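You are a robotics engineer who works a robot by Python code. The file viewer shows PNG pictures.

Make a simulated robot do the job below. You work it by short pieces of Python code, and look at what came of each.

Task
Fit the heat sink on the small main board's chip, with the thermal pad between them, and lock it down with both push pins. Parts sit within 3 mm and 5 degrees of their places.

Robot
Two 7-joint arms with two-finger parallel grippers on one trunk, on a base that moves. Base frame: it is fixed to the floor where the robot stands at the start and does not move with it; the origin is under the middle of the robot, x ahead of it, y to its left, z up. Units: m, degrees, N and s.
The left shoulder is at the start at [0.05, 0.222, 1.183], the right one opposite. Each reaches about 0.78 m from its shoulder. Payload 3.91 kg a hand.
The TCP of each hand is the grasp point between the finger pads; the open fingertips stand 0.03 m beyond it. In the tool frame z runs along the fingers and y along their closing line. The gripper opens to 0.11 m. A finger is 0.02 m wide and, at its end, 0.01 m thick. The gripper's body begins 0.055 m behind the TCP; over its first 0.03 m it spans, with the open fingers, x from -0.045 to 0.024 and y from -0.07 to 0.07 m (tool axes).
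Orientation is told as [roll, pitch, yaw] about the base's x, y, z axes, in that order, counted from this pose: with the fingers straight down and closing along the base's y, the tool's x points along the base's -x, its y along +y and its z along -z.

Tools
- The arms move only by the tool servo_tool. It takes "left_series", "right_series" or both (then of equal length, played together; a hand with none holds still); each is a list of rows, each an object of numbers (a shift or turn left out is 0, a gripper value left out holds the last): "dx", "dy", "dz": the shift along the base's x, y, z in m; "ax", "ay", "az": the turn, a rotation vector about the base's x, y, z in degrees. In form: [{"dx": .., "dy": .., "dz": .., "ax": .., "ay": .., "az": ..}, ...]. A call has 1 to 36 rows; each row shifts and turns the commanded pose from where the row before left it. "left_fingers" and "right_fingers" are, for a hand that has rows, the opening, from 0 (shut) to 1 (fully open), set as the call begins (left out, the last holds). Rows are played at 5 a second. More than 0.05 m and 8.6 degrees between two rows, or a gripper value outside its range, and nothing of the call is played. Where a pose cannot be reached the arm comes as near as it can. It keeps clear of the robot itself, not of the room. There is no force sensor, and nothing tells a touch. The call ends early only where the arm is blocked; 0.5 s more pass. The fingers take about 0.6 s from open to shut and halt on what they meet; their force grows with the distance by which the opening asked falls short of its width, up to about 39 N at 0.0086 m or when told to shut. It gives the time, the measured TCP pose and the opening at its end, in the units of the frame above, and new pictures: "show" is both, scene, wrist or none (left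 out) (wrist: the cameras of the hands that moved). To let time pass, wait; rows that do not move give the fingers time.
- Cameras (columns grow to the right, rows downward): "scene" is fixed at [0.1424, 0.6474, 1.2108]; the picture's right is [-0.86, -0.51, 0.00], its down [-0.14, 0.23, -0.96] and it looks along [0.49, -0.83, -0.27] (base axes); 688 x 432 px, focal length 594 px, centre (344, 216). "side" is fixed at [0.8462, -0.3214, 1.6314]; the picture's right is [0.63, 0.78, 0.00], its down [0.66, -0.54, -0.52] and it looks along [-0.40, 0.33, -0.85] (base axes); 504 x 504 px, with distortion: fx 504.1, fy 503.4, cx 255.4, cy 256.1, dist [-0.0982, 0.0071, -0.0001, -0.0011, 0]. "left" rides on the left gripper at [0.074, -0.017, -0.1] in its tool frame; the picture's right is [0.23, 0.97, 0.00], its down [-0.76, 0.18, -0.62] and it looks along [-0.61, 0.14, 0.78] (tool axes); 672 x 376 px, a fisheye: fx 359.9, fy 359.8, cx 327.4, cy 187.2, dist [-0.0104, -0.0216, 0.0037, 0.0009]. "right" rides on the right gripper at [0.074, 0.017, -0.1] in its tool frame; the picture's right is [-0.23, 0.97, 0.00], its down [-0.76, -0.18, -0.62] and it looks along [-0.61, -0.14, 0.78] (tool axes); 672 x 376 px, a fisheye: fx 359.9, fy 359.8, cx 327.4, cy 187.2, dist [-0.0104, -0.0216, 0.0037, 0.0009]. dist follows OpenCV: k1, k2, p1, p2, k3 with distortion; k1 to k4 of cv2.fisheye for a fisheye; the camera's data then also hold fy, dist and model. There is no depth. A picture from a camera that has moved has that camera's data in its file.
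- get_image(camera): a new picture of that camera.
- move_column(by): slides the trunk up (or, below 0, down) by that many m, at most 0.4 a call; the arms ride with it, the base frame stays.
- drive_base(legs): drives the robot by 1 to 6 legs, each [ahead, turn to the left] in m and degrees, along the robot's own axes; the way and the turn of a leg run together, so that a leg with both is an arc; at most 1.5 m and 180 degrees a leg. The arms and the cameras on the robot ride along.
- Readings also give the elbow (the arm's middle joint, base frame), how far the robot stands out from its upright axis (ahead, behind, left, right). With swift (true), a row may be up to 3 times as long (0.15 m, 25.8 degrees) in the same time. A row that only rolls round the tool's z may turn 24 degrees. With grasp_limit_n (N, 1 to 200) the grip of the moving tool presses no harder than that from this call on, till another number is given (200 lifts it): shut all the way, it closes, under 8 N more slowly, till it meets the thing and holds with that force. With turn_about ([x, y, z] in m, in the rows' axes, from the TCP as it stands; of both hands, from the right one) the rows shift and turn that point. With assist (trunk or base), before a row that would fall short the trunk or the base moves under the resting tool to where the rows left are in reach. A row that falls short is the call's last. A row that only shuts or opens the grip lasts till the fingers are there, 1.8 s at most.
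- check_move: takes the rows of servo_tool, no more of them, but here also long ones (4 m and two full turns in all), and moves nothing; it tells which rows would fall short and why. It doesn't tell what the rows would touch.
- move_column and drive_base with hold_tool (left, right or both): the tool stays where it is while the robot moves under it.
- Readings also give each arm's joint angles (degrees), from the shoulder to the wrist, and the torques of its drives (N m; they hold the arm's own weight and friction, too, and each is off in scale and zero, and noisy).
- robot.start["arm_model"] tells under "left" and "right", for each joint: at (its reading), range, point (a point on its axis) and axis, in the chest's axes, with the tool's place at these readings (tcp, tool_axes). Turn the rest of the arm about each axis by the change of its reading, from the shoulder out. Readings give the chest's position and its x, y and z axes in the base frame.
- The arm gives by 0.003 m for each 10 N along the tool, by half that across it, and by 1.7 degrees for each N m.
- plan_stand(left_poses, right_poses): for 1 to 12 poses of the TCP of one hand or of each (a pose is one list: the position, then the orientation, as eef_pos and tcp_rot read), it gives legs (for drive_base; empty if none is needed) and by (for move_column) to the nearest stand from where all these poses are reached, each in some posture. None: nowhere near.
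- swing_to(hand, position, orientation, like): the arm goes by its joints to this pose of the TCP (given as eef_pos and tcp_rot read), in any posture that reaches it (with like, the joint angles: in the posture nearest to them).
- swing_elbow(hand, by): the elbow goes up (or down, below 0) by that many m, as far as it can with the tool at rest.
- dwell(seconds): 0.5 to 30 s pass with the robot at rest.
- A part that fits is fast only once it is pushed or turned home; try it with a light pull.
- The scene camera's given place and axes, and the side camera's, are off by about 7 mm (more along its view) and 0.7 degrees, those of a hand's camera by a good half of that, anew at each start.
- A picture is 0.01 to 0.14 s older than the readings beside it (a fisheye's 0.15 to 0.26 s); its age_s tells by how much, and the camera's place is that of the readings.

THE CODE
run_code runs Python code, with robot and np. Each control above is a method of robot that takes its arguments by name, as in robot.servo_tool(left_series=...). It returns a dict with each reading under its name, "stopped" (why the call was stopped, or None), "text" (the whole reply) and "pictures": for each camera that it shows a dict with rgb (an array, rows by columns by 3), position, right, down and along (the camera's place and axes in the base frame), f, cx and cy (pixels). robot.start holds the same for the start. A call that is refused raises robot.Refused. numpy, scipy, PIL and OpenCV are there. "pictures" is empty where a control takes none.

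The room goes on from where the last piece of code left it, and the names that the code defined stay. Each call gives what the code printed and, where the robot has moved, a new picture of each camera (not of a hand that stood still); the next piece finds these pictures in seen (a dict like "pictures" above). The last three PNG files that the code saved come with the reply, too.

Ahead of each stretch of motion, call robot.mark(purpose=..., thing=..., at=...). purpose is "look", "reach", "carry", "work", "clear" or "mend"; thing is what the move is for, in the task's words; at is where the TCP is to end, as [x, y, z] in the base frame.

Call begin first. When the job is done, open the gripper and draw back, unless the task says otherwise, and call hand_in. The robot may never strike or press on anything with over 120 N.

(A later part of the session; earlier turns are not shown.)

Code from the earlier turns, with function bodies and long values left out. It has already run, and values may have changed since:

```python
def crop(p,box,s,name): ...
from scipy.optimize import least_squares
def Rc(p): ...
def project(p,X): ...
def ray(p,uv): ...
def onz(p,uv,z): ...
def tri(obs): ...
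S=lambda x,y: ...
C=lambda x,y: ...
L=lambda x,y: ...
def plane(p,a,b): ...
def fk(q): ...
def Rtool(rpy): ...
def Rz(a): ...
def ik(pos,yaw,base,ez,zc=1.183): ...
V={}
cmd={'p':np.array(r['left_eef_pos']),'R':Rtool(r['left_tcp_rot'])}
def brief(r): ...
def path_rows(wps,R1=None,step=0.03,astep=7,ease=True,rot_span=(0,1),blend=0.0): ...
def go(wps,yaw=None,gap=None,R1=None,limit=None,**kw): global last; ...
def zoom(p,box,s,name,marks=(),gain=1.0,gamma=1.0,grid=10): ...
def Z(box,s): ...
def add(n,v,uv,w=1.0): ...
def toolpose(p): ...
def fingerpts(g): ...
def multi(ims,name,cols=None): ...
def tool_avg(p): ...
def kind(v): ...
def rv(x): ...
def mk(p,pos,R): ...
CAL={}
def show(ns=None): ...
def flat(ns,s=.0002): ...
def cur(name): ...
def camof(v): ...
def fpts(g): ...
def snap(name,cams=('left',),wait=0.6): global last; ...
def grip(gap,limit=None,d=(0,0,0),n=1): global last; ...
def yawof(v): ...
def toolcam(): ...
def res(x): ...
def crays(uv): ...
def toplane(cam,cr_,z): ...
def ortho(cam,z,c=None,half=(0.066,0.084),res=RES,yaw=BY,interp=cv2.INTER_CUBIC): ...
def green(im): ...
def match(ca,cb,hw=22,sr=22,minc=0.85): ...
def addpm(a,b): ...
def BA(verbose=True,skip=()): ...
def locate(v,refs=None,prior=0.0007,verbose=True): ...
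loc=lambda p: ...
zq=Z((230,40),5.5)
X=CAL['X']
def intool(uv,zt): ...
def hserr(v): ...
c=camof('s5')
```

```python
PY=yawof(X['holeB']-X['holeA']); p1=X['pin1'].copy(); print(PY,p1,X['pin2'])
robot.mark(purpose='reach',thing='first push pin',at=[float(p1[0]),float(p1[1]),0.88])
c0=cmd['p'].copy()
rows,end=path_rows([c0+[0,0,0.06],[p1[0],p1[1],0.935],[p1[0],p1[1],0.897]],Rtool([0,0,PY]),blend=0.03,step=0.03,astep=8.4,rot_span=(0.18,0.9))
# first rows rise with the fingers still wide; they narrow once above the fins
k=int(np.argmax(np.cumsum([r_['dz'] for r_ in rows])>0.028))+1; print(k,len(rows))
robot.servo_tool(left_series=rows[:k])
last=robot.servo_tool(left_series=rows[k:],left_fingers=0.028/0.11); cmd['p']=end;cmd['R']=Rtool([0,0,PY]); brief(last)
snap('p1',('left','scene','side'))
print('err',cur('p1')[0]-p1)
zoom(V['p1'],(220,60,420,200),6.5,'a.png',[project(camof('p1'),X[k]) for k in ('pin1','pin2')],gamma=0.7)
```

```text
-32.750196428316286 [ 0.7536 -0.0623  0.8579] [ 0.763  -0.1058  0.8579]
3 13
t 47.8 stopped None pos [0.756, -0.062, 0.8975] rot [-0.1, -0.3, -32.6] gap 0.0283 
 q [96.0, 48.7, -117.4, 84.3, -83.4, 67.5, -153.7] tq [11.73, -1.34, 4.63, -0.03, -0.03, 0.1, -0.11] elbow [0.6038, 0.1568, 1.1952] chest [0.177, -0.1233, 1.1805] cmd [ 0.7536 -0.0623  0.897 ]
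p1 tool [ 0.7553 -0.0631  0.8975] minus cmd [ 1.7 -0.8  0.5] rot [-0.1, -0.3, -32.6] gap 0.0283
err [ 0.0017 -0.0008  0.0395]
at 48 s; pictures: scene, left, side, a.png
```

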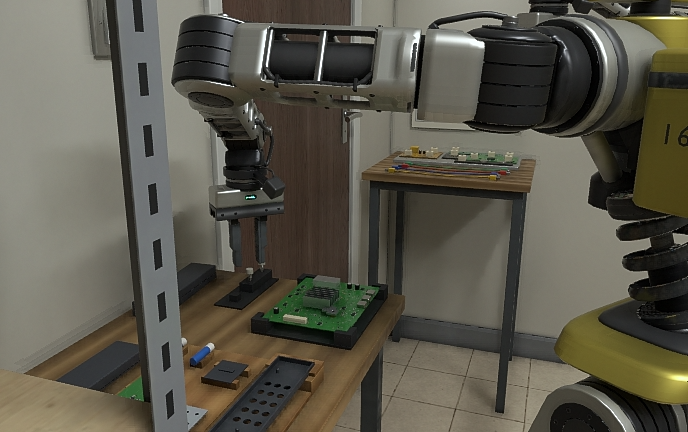

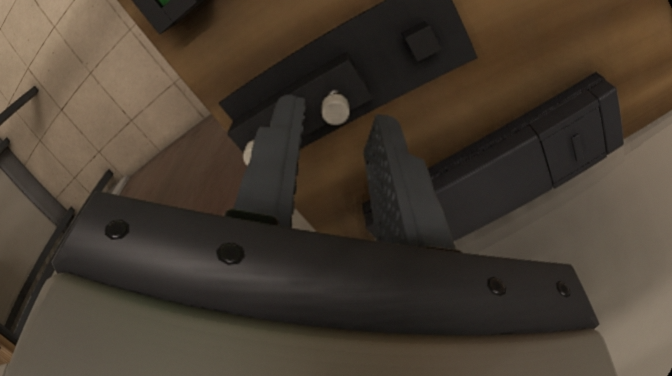

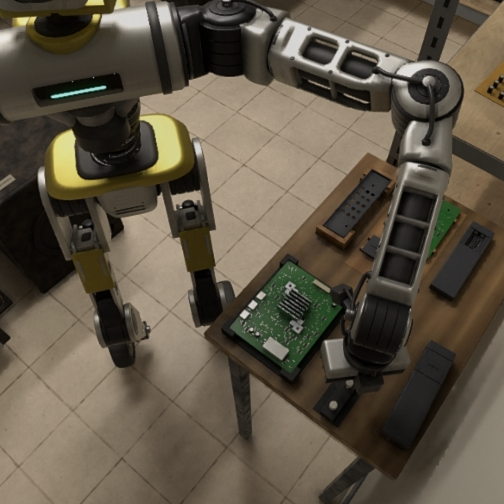

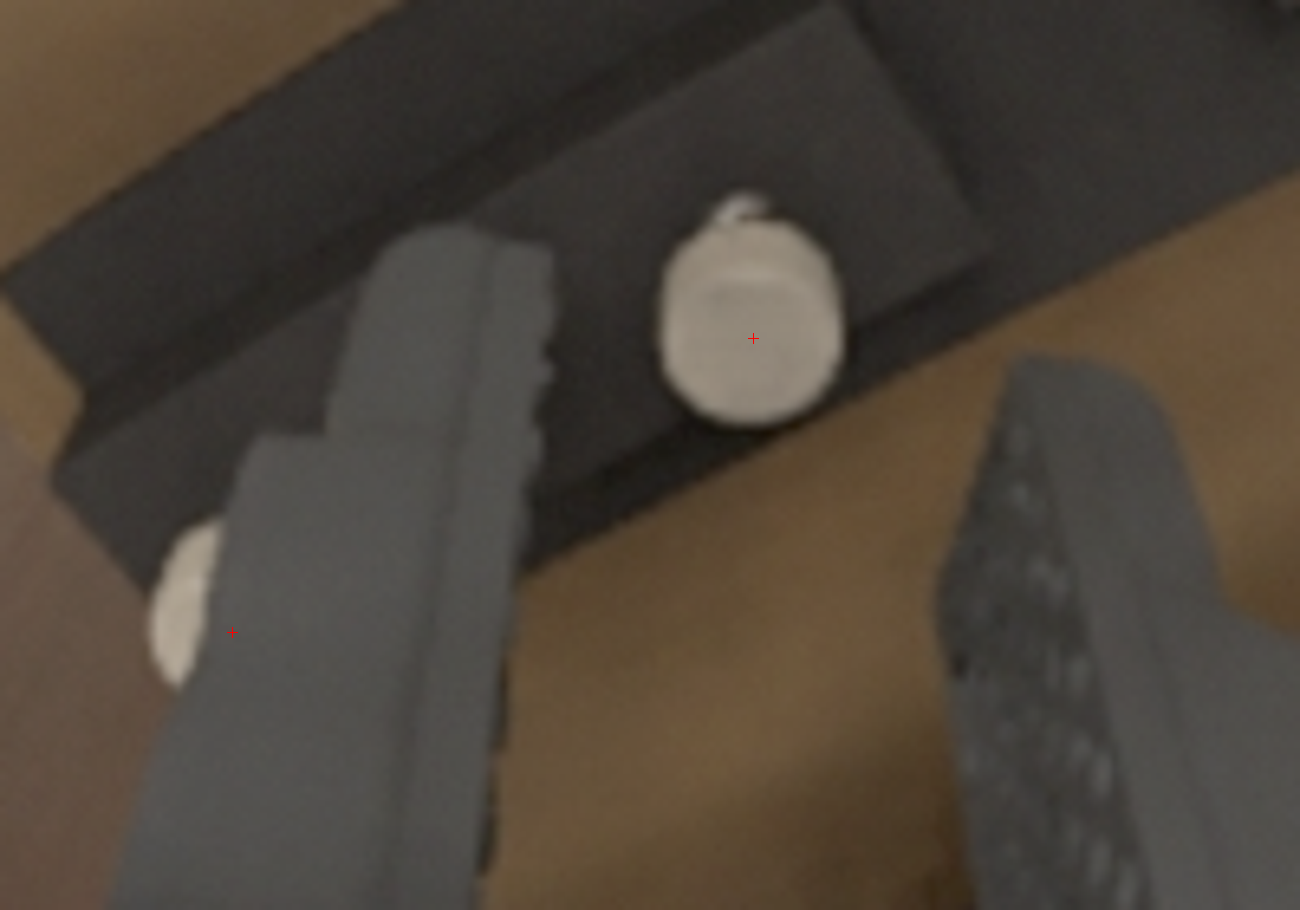

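```python
def edgepts(p,c,r0,r1,angs,bright=True):
    from scipy.ndimage import map_coordinates,gaussian_filter1d
    g=p['rgb'].astype(float).mean(2); out=[]
    rr=np.arange(r0,r1,0.1)
    for a in np.radians(angs):
        v=map_coordinates(g,[c[1]+rr*np.sin(a),c[0]+rr*np.cos(a)],order=3); d=gaussian_filter1d(v,5,order=1)
        i=np.argmin(d) if bright else np.argmax(d); out.append([c[0]+rr[i]*np.cos(a),c[1]+rr[i]*np.sin(a)])
    return np.array(out)
def cyl_sil(cam,top,r,h,ax=np.array([0,0,-1.])):
    u=np.cross(ax,[1,0,0]);u/=np.linalg.norm(u);w=np.cross(ax,u);a=np.linspace(0,2*np.pi,120,endpoint=False)[:,None]
    ring=top+r*(np.cos(a)*u+np.sin(a)*w); q=project(cam,np.vstack([ring,ring+ax*h]))
    from scipy.spatial import ConvexHull
    H=ConvexHull(q); return H.equations,q[H.vertices]
def sdist(eq,pts): return (pts@eq[:,:2].T+eq[:,2]).max(1)
E={'p1':edgepts(V['p1'],Z((220,60),6.5)(752,325),10,19,[a for a in range(0,360,10) if not 240<a<290]),
   'w3':edgepts(V['w3'],Z((70,0),2.8)(373,316),13,24,[a for a in range(0,360,10) if not 275<a<335]),
   'w2b':edgepts(V['w2b'],Z((90,0),7)(860,652),12,22,[a for a in range(0,360,10) if not 275<a<335])}
for v in E:
    s=least_squares(lambda x:sdist(cyl_sil(camof(v),np.r_[x[:2],p1[2]],x[2],x[3])[0],E[v]),[p1[0],p1[1],.0057,.008],x_scale=1e-3,loss='soft_l1',f_scale=.3); print(v,s.x,np.abs(s.fun).mean())
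    if v=='p1': pp=s.x.copy()
t,R=cur('p1'); d=np.r_[pp[:2],0.8795]-t; print(d)
go(cmd['p']+d*[0.8,0.8,1]+[0,0,-0.0003],step=0.009)
snap('p2',('left','scene'))
print('err',cur('p2')[0]-p1)
zoom(V['p2'],(270,80,410,180),9,'a.png',[project(camof('p2'),X[k]) for k in ('pin1',)],gamma=0.7)
zoom(V['p2_scene'],(220,240,285,300),15,'b.png',gamma=0.7)
```

```text
p1 [ 0.754  -0.0625  0.006   0.0073] 0.13475186653984994
w3 [ 0.7536 -0.0621  0.0059  0.007 ] 0.1585087552020297
w2b [ 0.7538 -0.0622  0.0059  0.0075] 0.11609384084112691
[-0.0013  0.0006 -0.018 ]
t 49.7 stopped None pos [0.7544, -0.0611, 0.8801] rot [0.0, -0.3, -32.6] gap 0.0283 
 q [93.8, 48.3, -117.7, 83.7, -84.4, 65.4, -153.5] tq [11.58, -1.11, 4.65, -0.29, -0.07, 0.08, -0.14] elbow [0.6027, 0.1521, 1.1849] chest [0.177, -0.1233, 1.1805] cmd [ 0.7526 -0.0619  0.8787]
p2 tool [ 0.754  -0.0619  0.8799] minus cmd [ 1.5 -0.1  1.1] rot [-0.1, -0.3, -32.6] gap 0.0283
err [0.0004 0.0004 0.022 ]
at 50 s; pictures: scene, left, side, a.png, b.png
```

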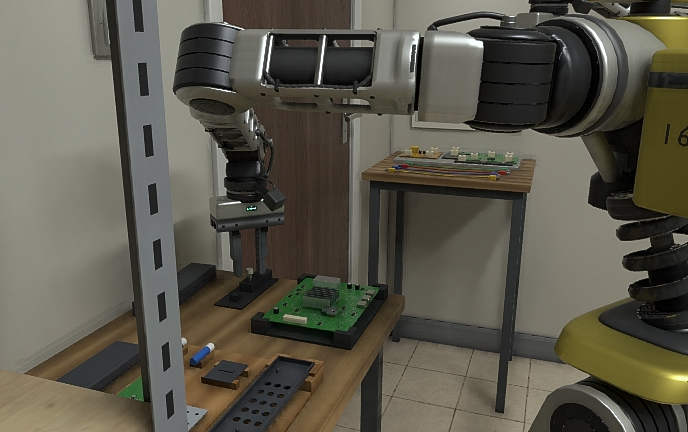

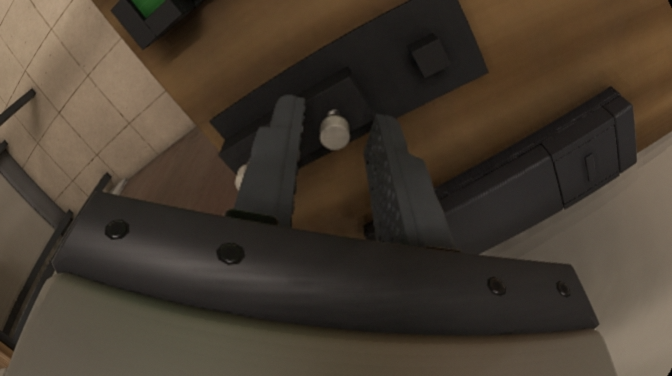

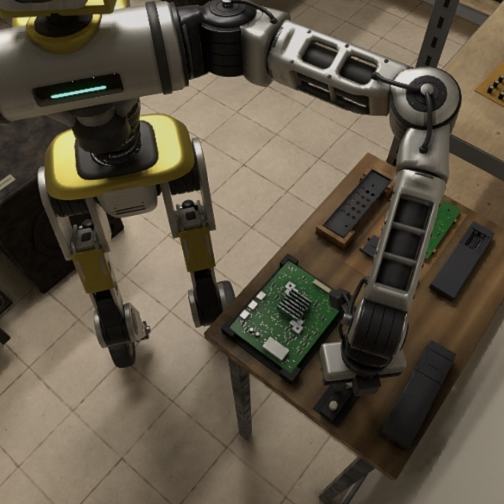

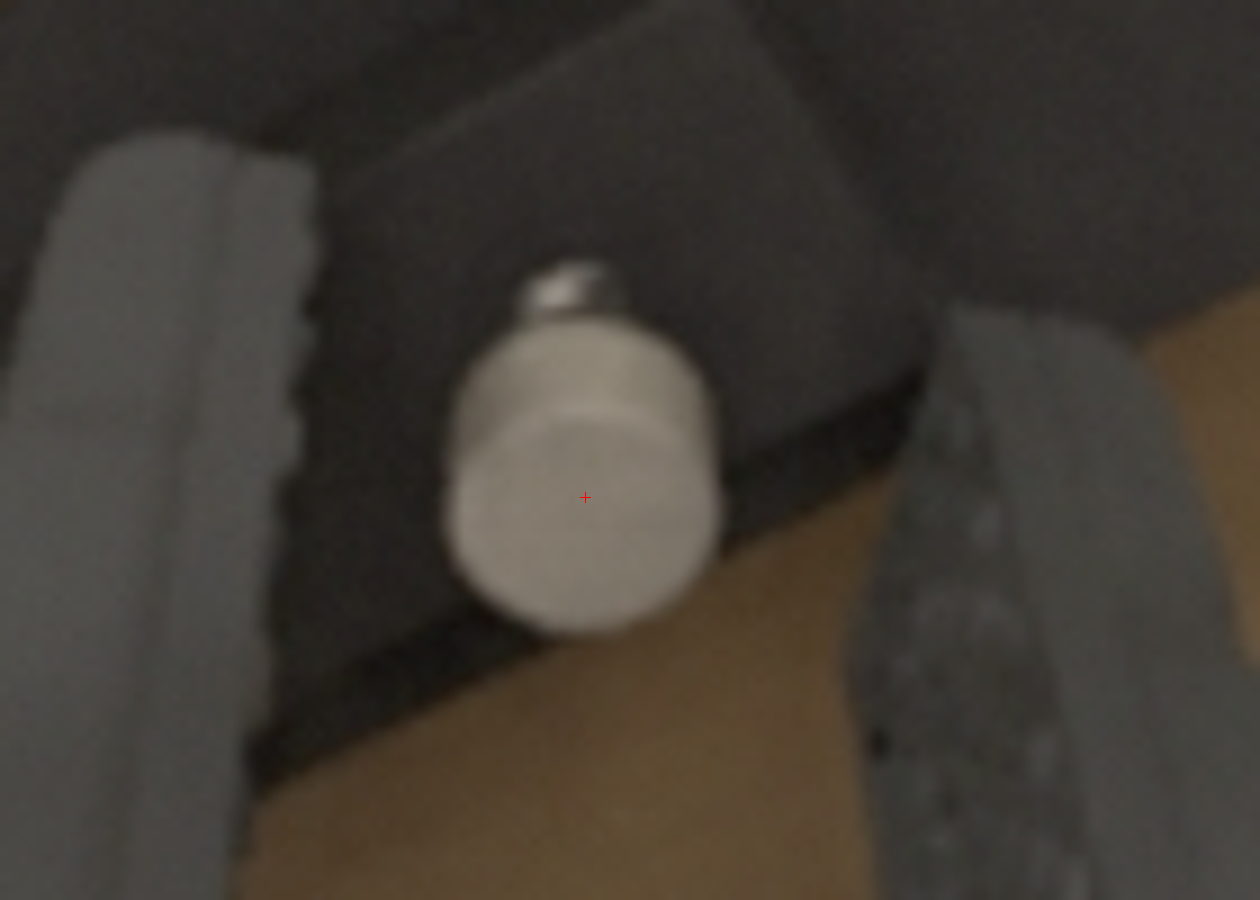

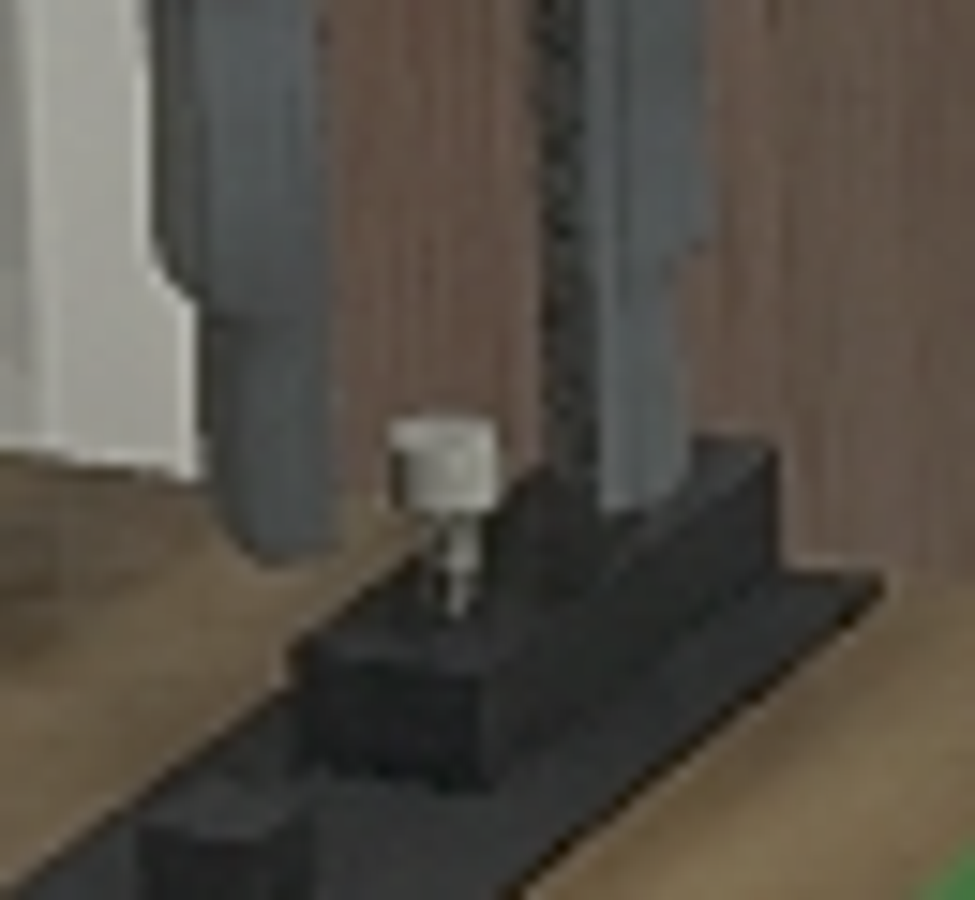

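```python
def headfit(v,c,angs,r0=10,r1=21,zt=0.022):
    e=edgepts(V[v],c,r0,r1,angs)
    s=least_squares(lambda x:sdist(cyl_sil(toolcam(),np.r_[x[:2],zt],.006,x[2],np.array([0,0,1.]))[0],e),[0,0,.0075],x_scale=1e-3,loss='soft_l1',f_scale=.3); print(v,'head in tool mm',s.x*1e3,np.abs(s.fun).mean()); return s.x
headfit('p2',Z((270,80),9)(585,475),[a for a in range(0,360,10) if not 240<a<295])
grip(0,limit=36,n=5)
snap('p3')
robot.mark(purpose='carry',thing='first push pin',at=[float(X['holeA'][0]),float(X['holeA'][1]),0.885])
zoom(V['p3'],(270,80,410,180),9,'a.png',gamma=0.7)
if 0.008<last['left_finger_gap']<0.0135:
    go(cmd['p']+[0,0,0.036],step=0.011)
    snap('p4',('left','scene'))
    zoom(V['p4'],(270,70,410,170),9,'b.png',gamma=0.7)
    zoom(V['p4_scene'],(220,225,285,290),15,'c.png',gamma=0.7)
```

```text
p2 head in tool mm [-0.5146 -0.3665  6.9303] 0.2944587023146744
t 51.6 stopped None pos [0.7545, -0.0609, 0.8801] rot [-0.1, -0.3, -32.6] gap 0.0105 
 q [93.8, 48.3, -117.7, 83.6, -84.3, 65.4, -153.6] tq [11.87, -1.84, 4.58, 0.24, 0.03, 0.11, -0.03] elbow [0.6027, 0.1521, 1.1849] chest [0.177, -0.1233, 1.1805] cmd [ 0.7526 -0.0619  0.8787]
p3 tool [ 0.754  -0.0619  0.8799] minus cmd [ 1.5 -0.1  1.2] rot [0.0, -0.3, -32.6] gap 0.0105
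t 53.5 stopped None pos [0.7521, -0.0619, 0.9165] rot [-0.1, -0.4, -32.6] gap 0.0105 
 q [97.9, 50.1, -116.2, 86.4, -83.4, 70.0, -153.0] tq [11.14, -0.98, 4.92, 0.25, 0.08, 0.15, -0.08] elbow [0.5996, 0.1641, 1.1996] chest [0.177, -0.1234, 1.1805] cmd [ 0.7526 -0.0619  0.9147]
p4 tool [ 0.752  -0.0621  0.9158] minus cmd [-0.6 -0.2  1.1] rot [-0.1, -0.3, -32.6] gap 0.0105
at 54 s; pictures: scene, left, side, a.png, b.png, c.png
```

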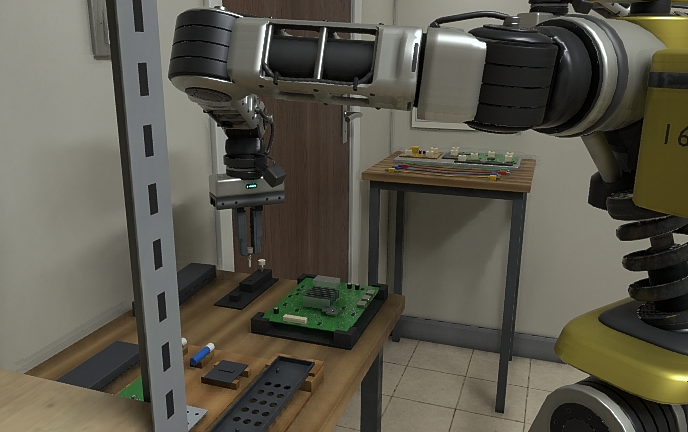

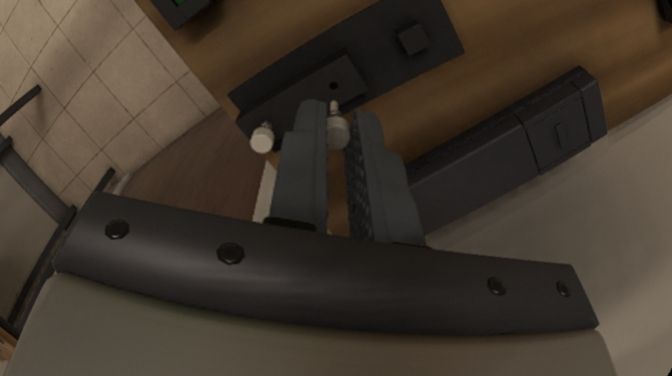

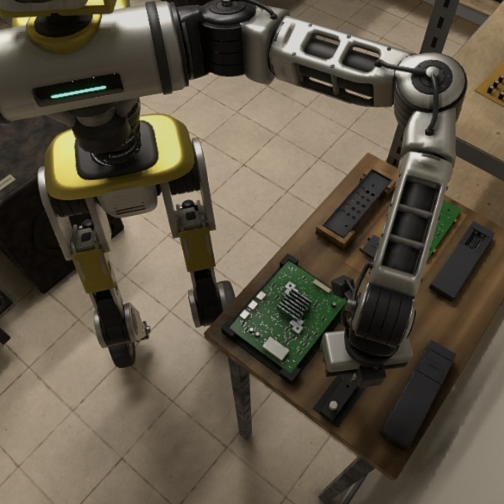

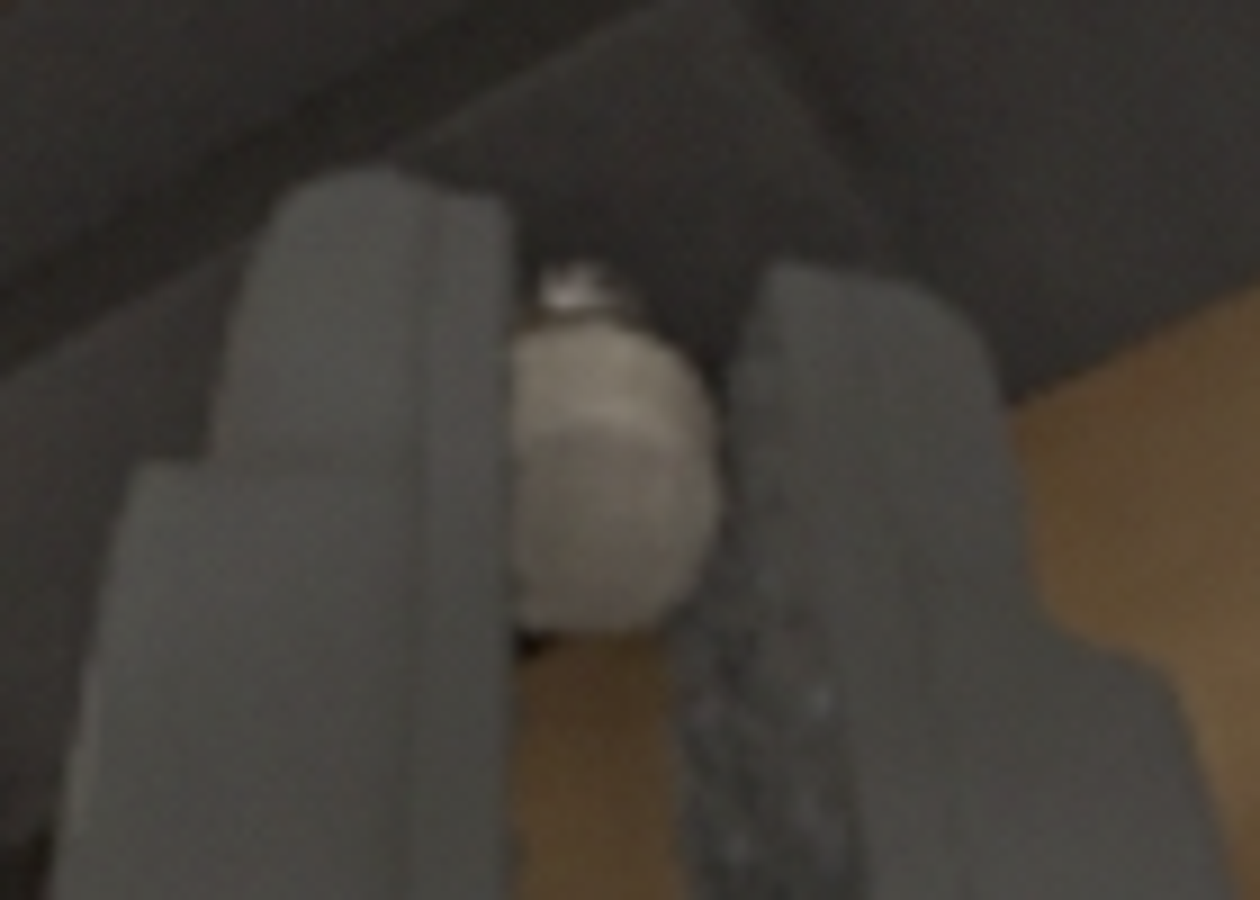

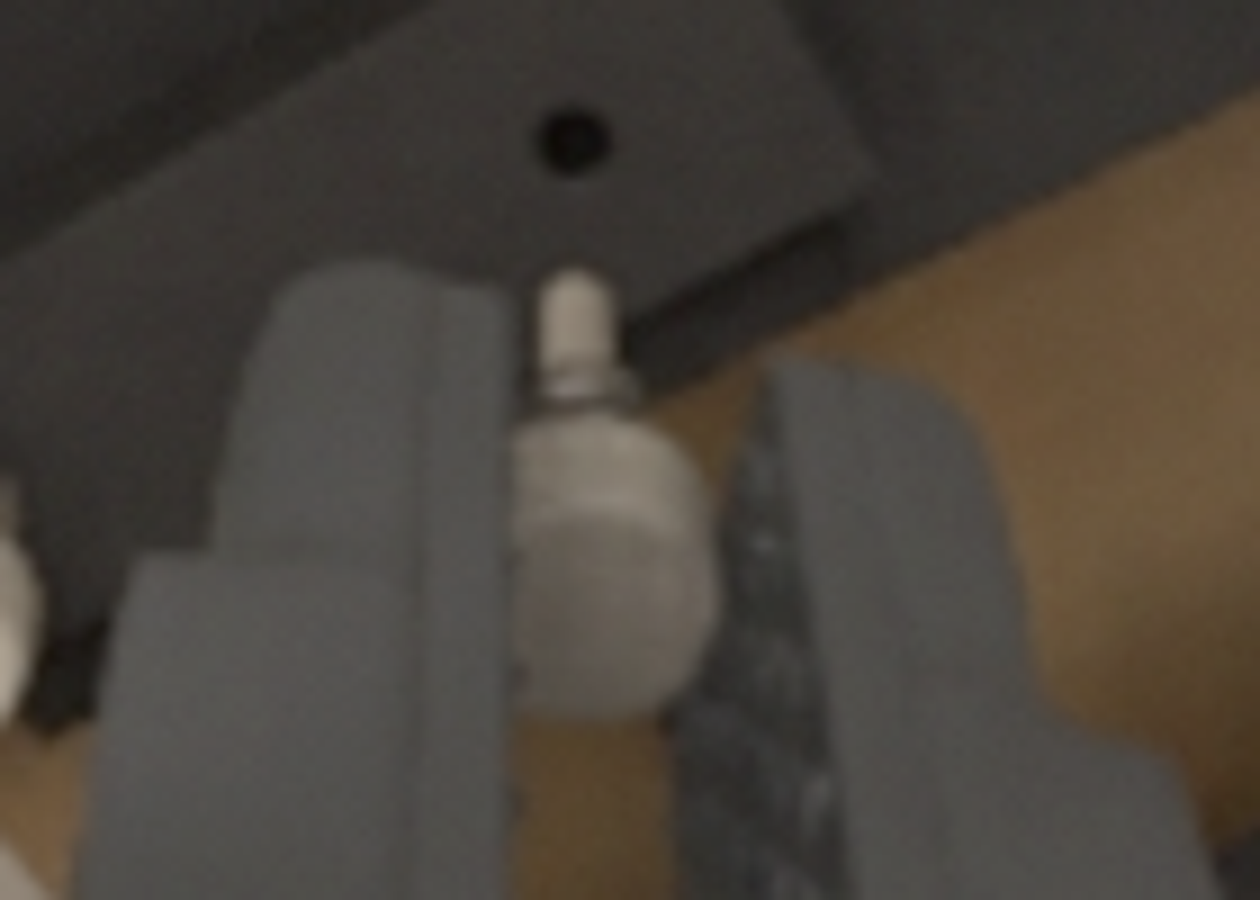

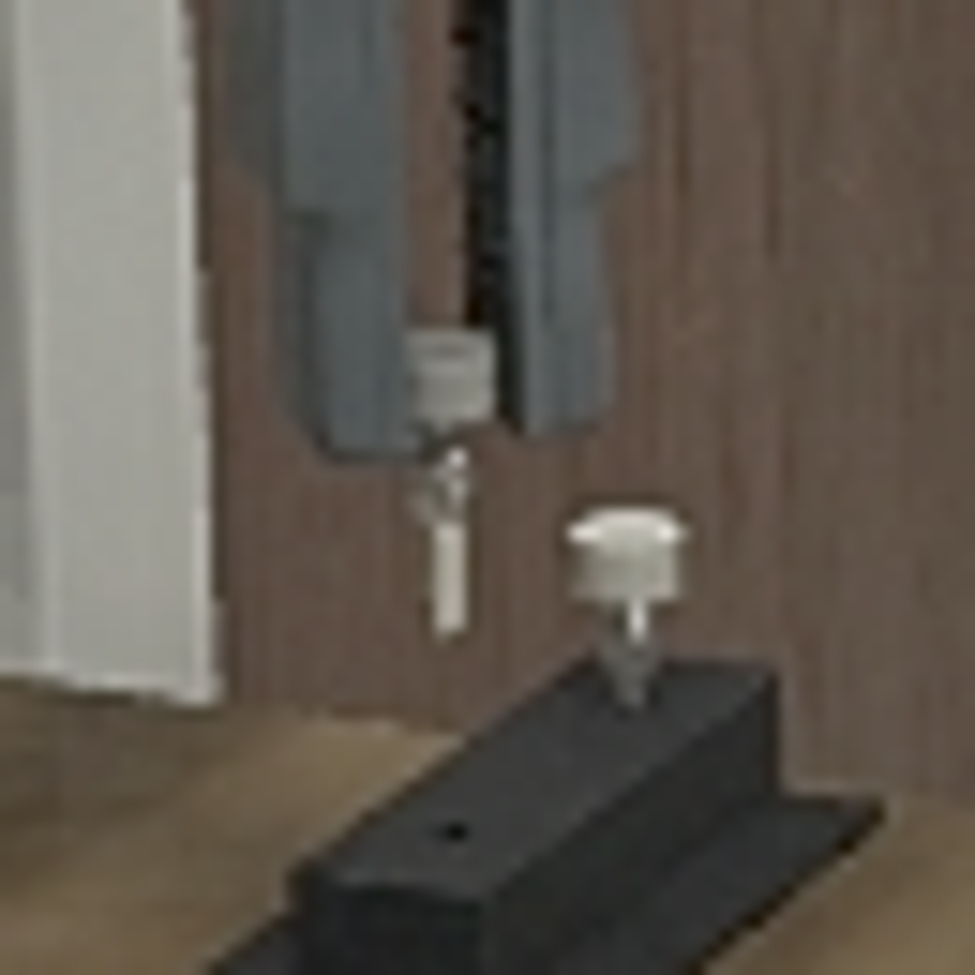

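```python
zt_=Z((270,70),9); zs_=Z((220,225),15)
t,R=cur('p4')
hp,er=tri([(camof('p4'),zt_(574,141)),(camof('p4_scene'),zs_(455,830))]); print('holder hole',hp,er)
tp,er=tri([(camof('p4'),zt_(575,298)),(camof('p4_scene'),zs_(451,631))]); print('tip',tp,er,R.T@(tp-t))
ht,er=tri([(camof('p4'),zt_(586,610)),(camof('p4_scene'),zs_(446,341))]); print('head top',ht,er,R.T@(ht-t))
for z in (0.054,0.055,0.056,0.057): print(z,intool(zt_(575,298),z), project(camof('p4_scene'),t+R@intool(zt_(575,298),z)),zs_(451,631))
print('spring end',[ (z,(project(camof('p4_scene'),t+R@[-.0005,0,z])[0]-[220,225]+.5)*15) for z in (.022,.03,.04,.045,.055)])
g=V['p4']['rgb'].astype(float).mean(2)
print(g[97:114,326:343].round(0).astype(int))
```

```text
holder hole [ 0.7536 -0.0628  0.8369] [array([-0., -0.]), array([ 0., -0.])]
tip [ 0.753  -0.0629  0.8606] [array([0.2, 0.1]), array([ 0.1, -0. ])] [-0.001   0.      0.0552]
head top [ 0.7522 -0.0627  0.8947] [array([0., 0.]), array([ 0., -0.])] [-0.0004 -0.0003  0.0212]
0.054 [-0.0004 -0.0002  0.054 ] [[249.8661 265.9578]] (249.56666666666666, 266.56666666666666)
0.055 [-0.0009 -0.0001  0.055 ] [[249.7337 266.4476]] (249.56666666666666, 266.56666666666666)
0.056 [-0.0013  0.      0.056 ] [[249.6014 266.9369]] (249.56666666666666, 266.56666666666666)
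0.057 [-0.0018  0.0002  0.057 ] [[249.4694 267.4255]] (249.56666666666666, 266.56666666666666)
spring end [(0.022, array([443.2561, 348.0314])), (0.03, array([445.7996, 416.9747])), (0.04, array([448.9631, 502.7205])), (0.045, array([450.5382, 545.414 ])), (0.055, array([453.6753, 630.4446]))]
[[ 26  26  26  26  25  27  26  25  25  26  27  26  26  27  26  26  26]
 [ 25  25  25  26  26  24  24  24  24  25  25  26  27  28  27  27  27]
 [ 25  27  27  25  23  24  28  31  31  26  24  25  26  26  26  27  27]
 [ 25  27  25  24  26  36  53  59  58  44  33  26  24  24  27  26  27]
 [ 27  25  23  24  38  56  78  85  82  68  49  35  26  24  26  27  26]
 [ 30  25  25  30  55  81 100 101  97  87  70  48  32  25  26  27  26]
 [ 35  28  23  31  64  90 104 102  98  91  76  54  34  26  26  25  22]
 [ 36  30  22  33  67  92 102 100  95  88  76  56  36  23  21  19  16]
 [ 37  29  22  32  68  94 101  99  95  89  76  58  32  17  16  12  13]
 [ 37  31  22  32  66  92 101  98  95  89  76  58  31  13  10  13  11]
 [ 37  28  22  33  67  92 101  98  95  89  78  61  30  11  12  12  13]
 [ 38  29  23  32  67  92  99  98  94  88  80  63  32  10  12  14  15]
 [ 38  31  25  33  66  85  85  83  82  78  70  57  30  12  12  14  15]
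 [ 38  31  23  30  58  71  69  71  72  68  63  52  33  21  16  16  16]
 [ 38  28  19  26  44  56  60  69  73  70  61  53  47  38  26  19  17]
 [ 37  26  21  26  45  62  76  81  81  73  63  53  49  40  32  22  16]
 [ 38  27  23  30  47  66  83  82  78  70  60  48  43  40  36  24  18]]
at 54 s; pictures: none, as the robot has not moved
```

```python
tipT=np.array([-0.0009,-0.0001,0.0552])
c=camof('s5'); ZE=0.8465
eA=onz(c,zq(1056,199),ZE); eB=onz(c,zq(160,686),ZE); print(eA-X['holeA'],eB-X['holeB'])
aimA=np.r_[(eA[:2]+X['holeA'][:2])/2,ZE]; aimB=np.r_[(eB[:2]+X['holeB'][:2])/2,ZE]
tg=aimA-Rtool([0,0,PY])@tipT; print(tg)
go([cmd['p']+[0,0,0.03],tg+[0,0,0.045],tg+[0,0,0.006]],blend=0.025,step=0.025)
snap('a1',('left','scene','side')); t,R=locate('a1')
def tiperr(v,aim):
    t,R=CAL['T'][v]; e=t+R@tipT-aim; print(v,'tip err mm',(e*1e3).round(2)); return e
e=tiperr('a1',aimA)
zoom(V['a1'],(295,65,385,155),11,'a.png',[project(camof('a1'),aimA),project(toolcam(),tipT)],gamma=0.7)
zoom(V['a1_scene'],(295,265,365,330),14,'b.png',gamma=0.7)
```

```text
[-0.0001  0.0001  0.0036] [-0.0003  0.0004  0.0036]
[ 0.56   -0.0156  0.9017]
t 57.6 stopped None pos [0.56, -0.0147, 0.9092] rot [0.0, -0.3, -32.6] gap 0.0105 
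 q [103.7, 71.0, -125.2, 134.5, -102.8, 71.1, -122.8] tq [5.75, -2.85, 3.89, 1.1, -0.16, 0.09, -0.02] elbow [0.5399, 0.2569, 1.1932] chest [0.1784, -0.122, 1.1813] cmd [ 0.56   -0.0156  0.9077]
a1 tool [ 0.5601 -0.015   0.9094] minus cmd [0.1 0.6 1.7] rot [0.0, -0.3, -32.6] gap 0.0105
a1 n 97 med px 0.10 T [ 0.5601 -0.0148  0.9095] rpy [  0.01  -0.26 -32.61] d [0.  0.2 0.2] minus cmd [0.2 0.8 1.8]
a1 tip err mm [0.38 0.65 7.81]
at 58 s; pictures: scene, left, side, a.png, b.png
```

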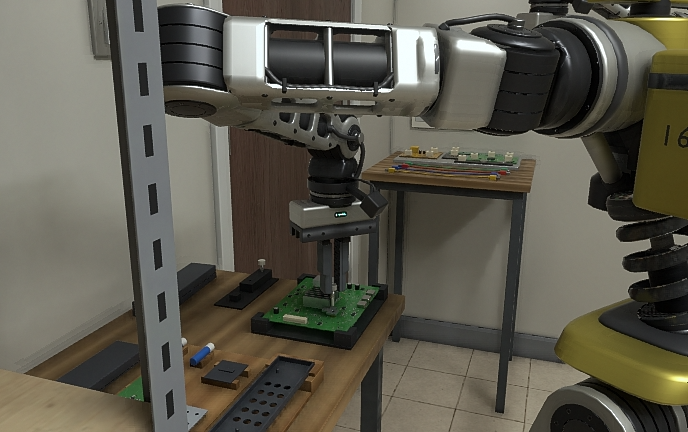

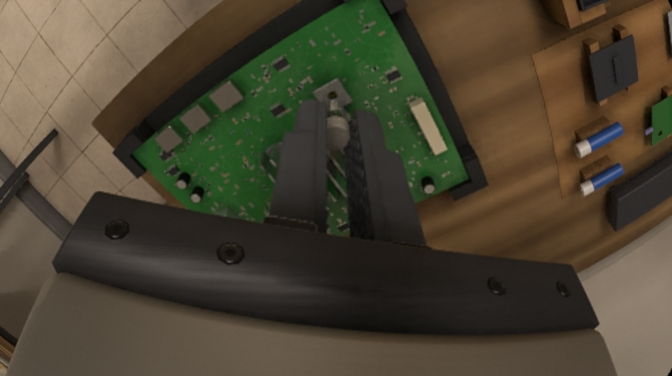

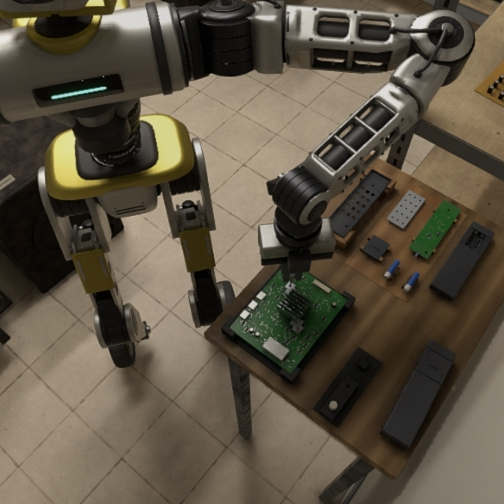

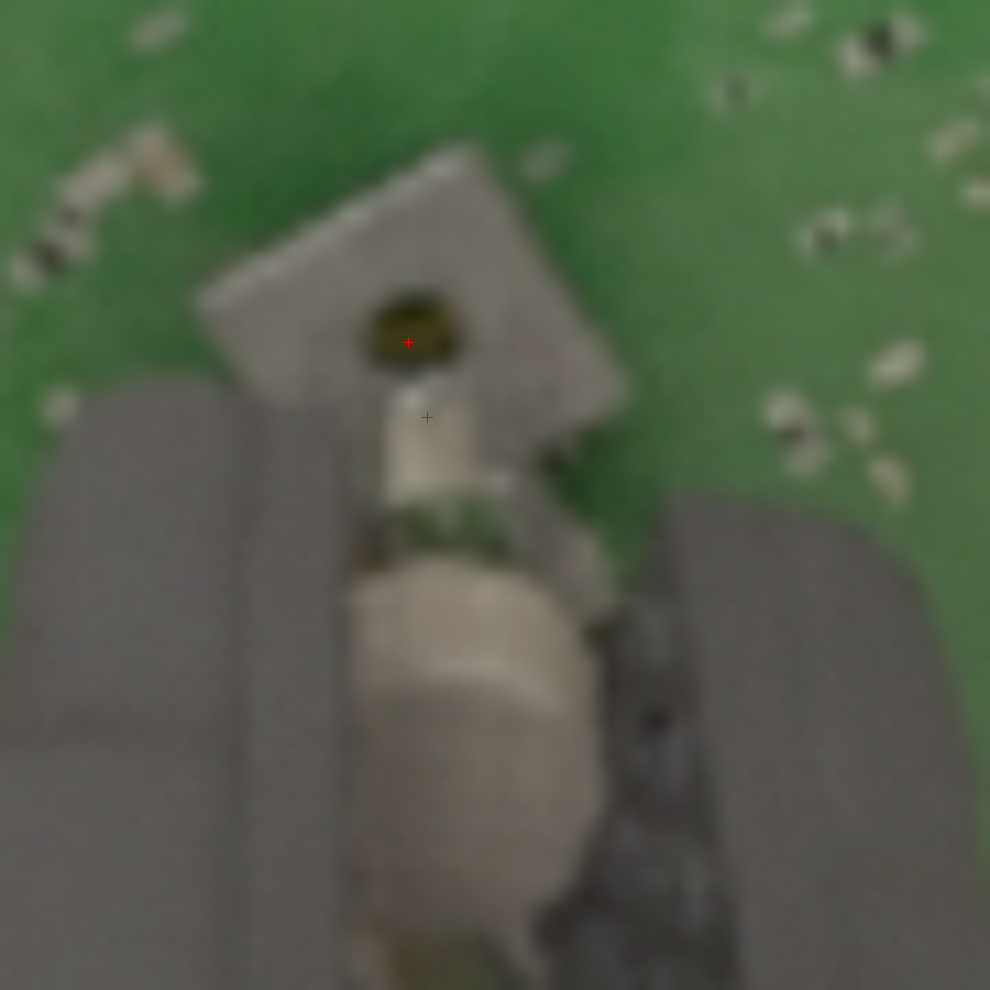

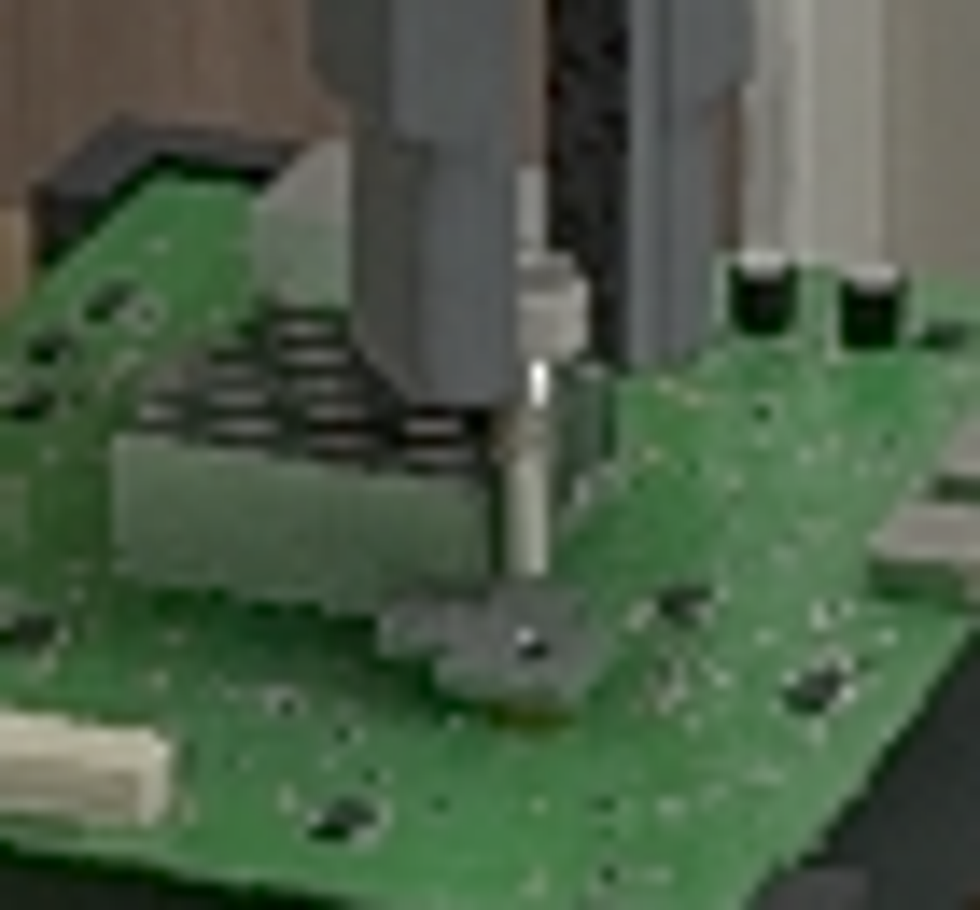

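```python
eA1=onz(camof('a1'),Z((295,65),11)(412,337),ZE); print((eA1-aimA)*1e3)
aimA=(aimA+eA1)/2
e=tiperr('a1',aimA)
go(cmd['p']+[-e[0],-e[1]*0.7,-0.006],step=0.003)
snap('a2',('left','scene')); locate('a2'); e=tiperr('a2',aimA)
zoom(V['a2'],(305,75,365,135),15,'a.png',[project(camof('a2'),aimA),project(toolcam(),tipT)],gamma=0.7)
zoom(V['a2_scene'],(310,280,355,325),20,'b.png',gamma=0.7)
```

```text
[-0.1954  0.2568  0.    ]
a1 tip err mm [0.48 0.52 7.81]
t 59.4 stopped None pos [0.5628, -0.016, 0.9029] rot [-0.1, -0.3, -32.6] gap 0.0105 
 q [102.6, 70.4, -125.5, 133.8, -103.9, 70.1, -122.4] tq [5.88, -2.68, 3.61, 1.62, -0.07, 0.05, -0.1] elbow [0.5402, 0.2537, 1.1958] chest [0.1783, -0.1219, 1.1812] cmd [ 0.5595 -0.016   0.9017]
a2 tool [ 0.5621 -0.0159  0.9032] minus cmd [2.6 0.  1.5] rot [-0.1, -0.3, -32.6] gap 0.0105
a2 n 91 med px 0.09 T [ 0.5608 -0.0155  0.9027] rpy [  0.01  -0.23 -32.6 ] d [-1.3  0.4 -0.5] minus cmd [1.3 0.5 1. ]
a2 tip err mm [ 1.13 -0.12  1.01]
at 60 s; pictures: scene, left, side, a.png, b.png
```

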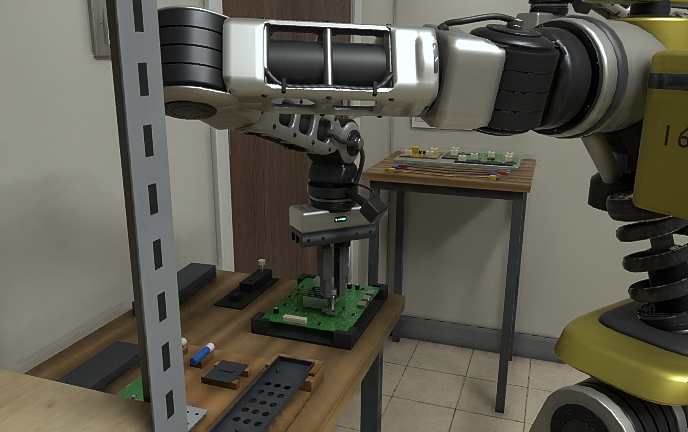

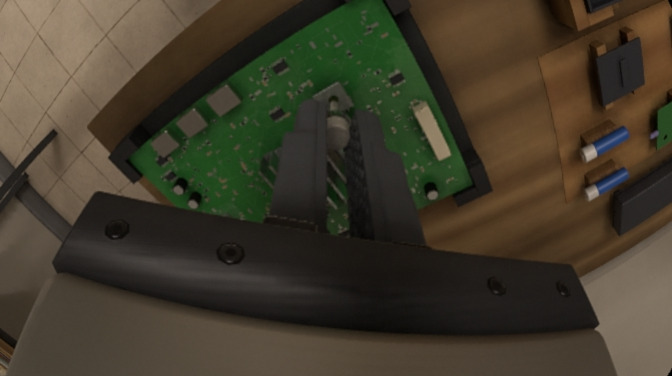

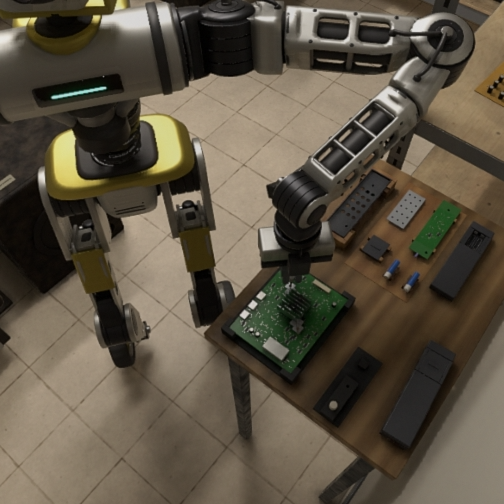

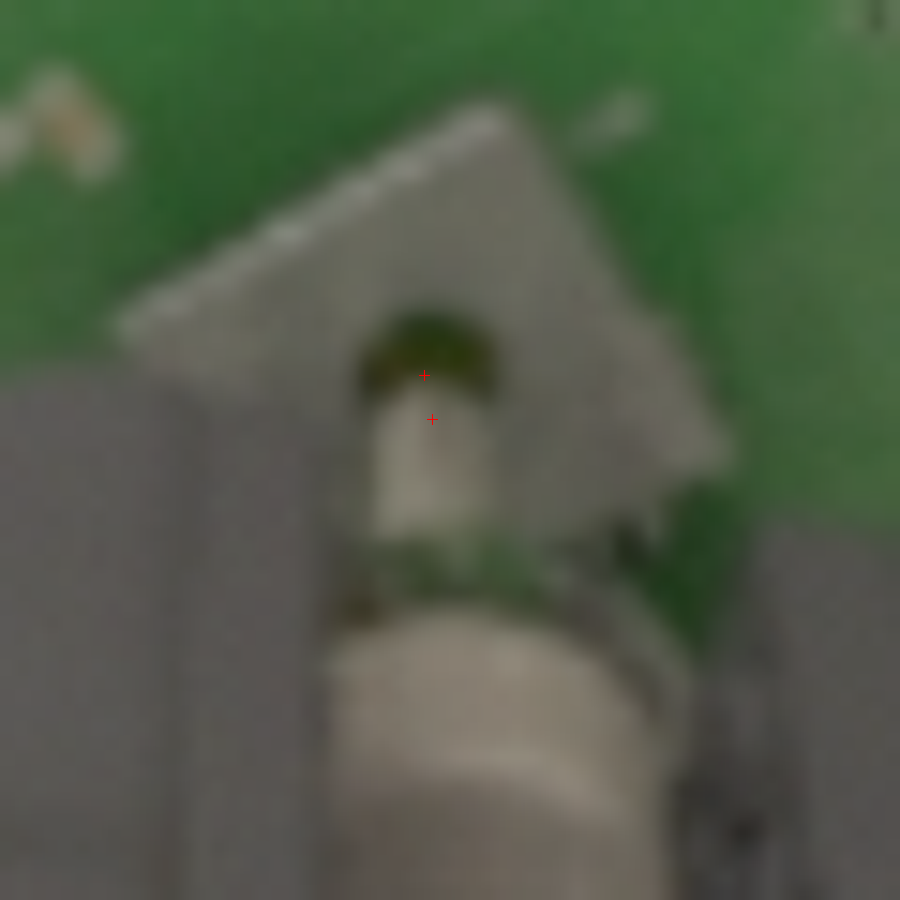

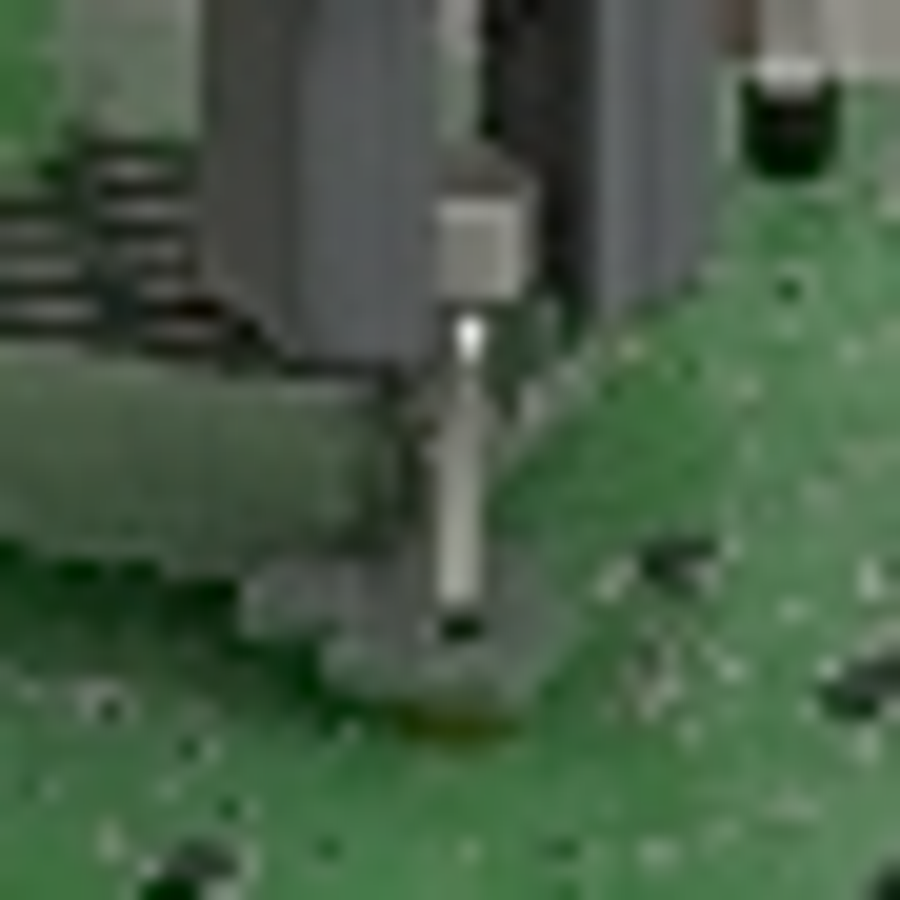

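```python
go(cmd['p']+[-0.0011,0.0001,0.0],step=0.001)
snap('a3',('left','scene')); locate('a3'); e=tiperr('a3',aimA)
zoom(V['a3'],(305,75,365,135),15,'a.png',[project(camof('a3'),aimA),project(toolcam(),tipT)],gamma=0.7)
zoom(V['a3_scene'],(310,280,355,325),20,'b.png',gamma=0.7)
```

```text
t 60.7 stopped None pos [0.5587, -0.0167, 0.9026] rot [-0.2, -0.2, -32.7] gap 0.0105 
 q [102.5, 70.4, -125.4, 134.3, -104.2, 70.1, -122.0] tq [5.78, -1.48, 3.74, 2.06, -0.09, 0.09, -0.07] elbow [0.5402, 0.2537, 1.1958] chest [0.1783, -0.1219, 1.1812] cmd [ 0.5584 -0.0159  0.9017]
a3 tool [ 0.5588 -0.0163  0.9026] minus cmd [ 0.4 -0.5  0.9] rot [0.0, -0.2, -32.6] gap 0.0105
a3 n 86 med px 0.09 T [ 0.5585 -0.0157  0.9028] rpy [  0.01  -0.23 -32.62] d [-0.3  0.6  0.2] minus cmd [0.1 0.2 1.1]
a3 tip err mm [-1.16 -0.35  1.07]
at 61 s; pictures: scene, side, a.png, b.png
```

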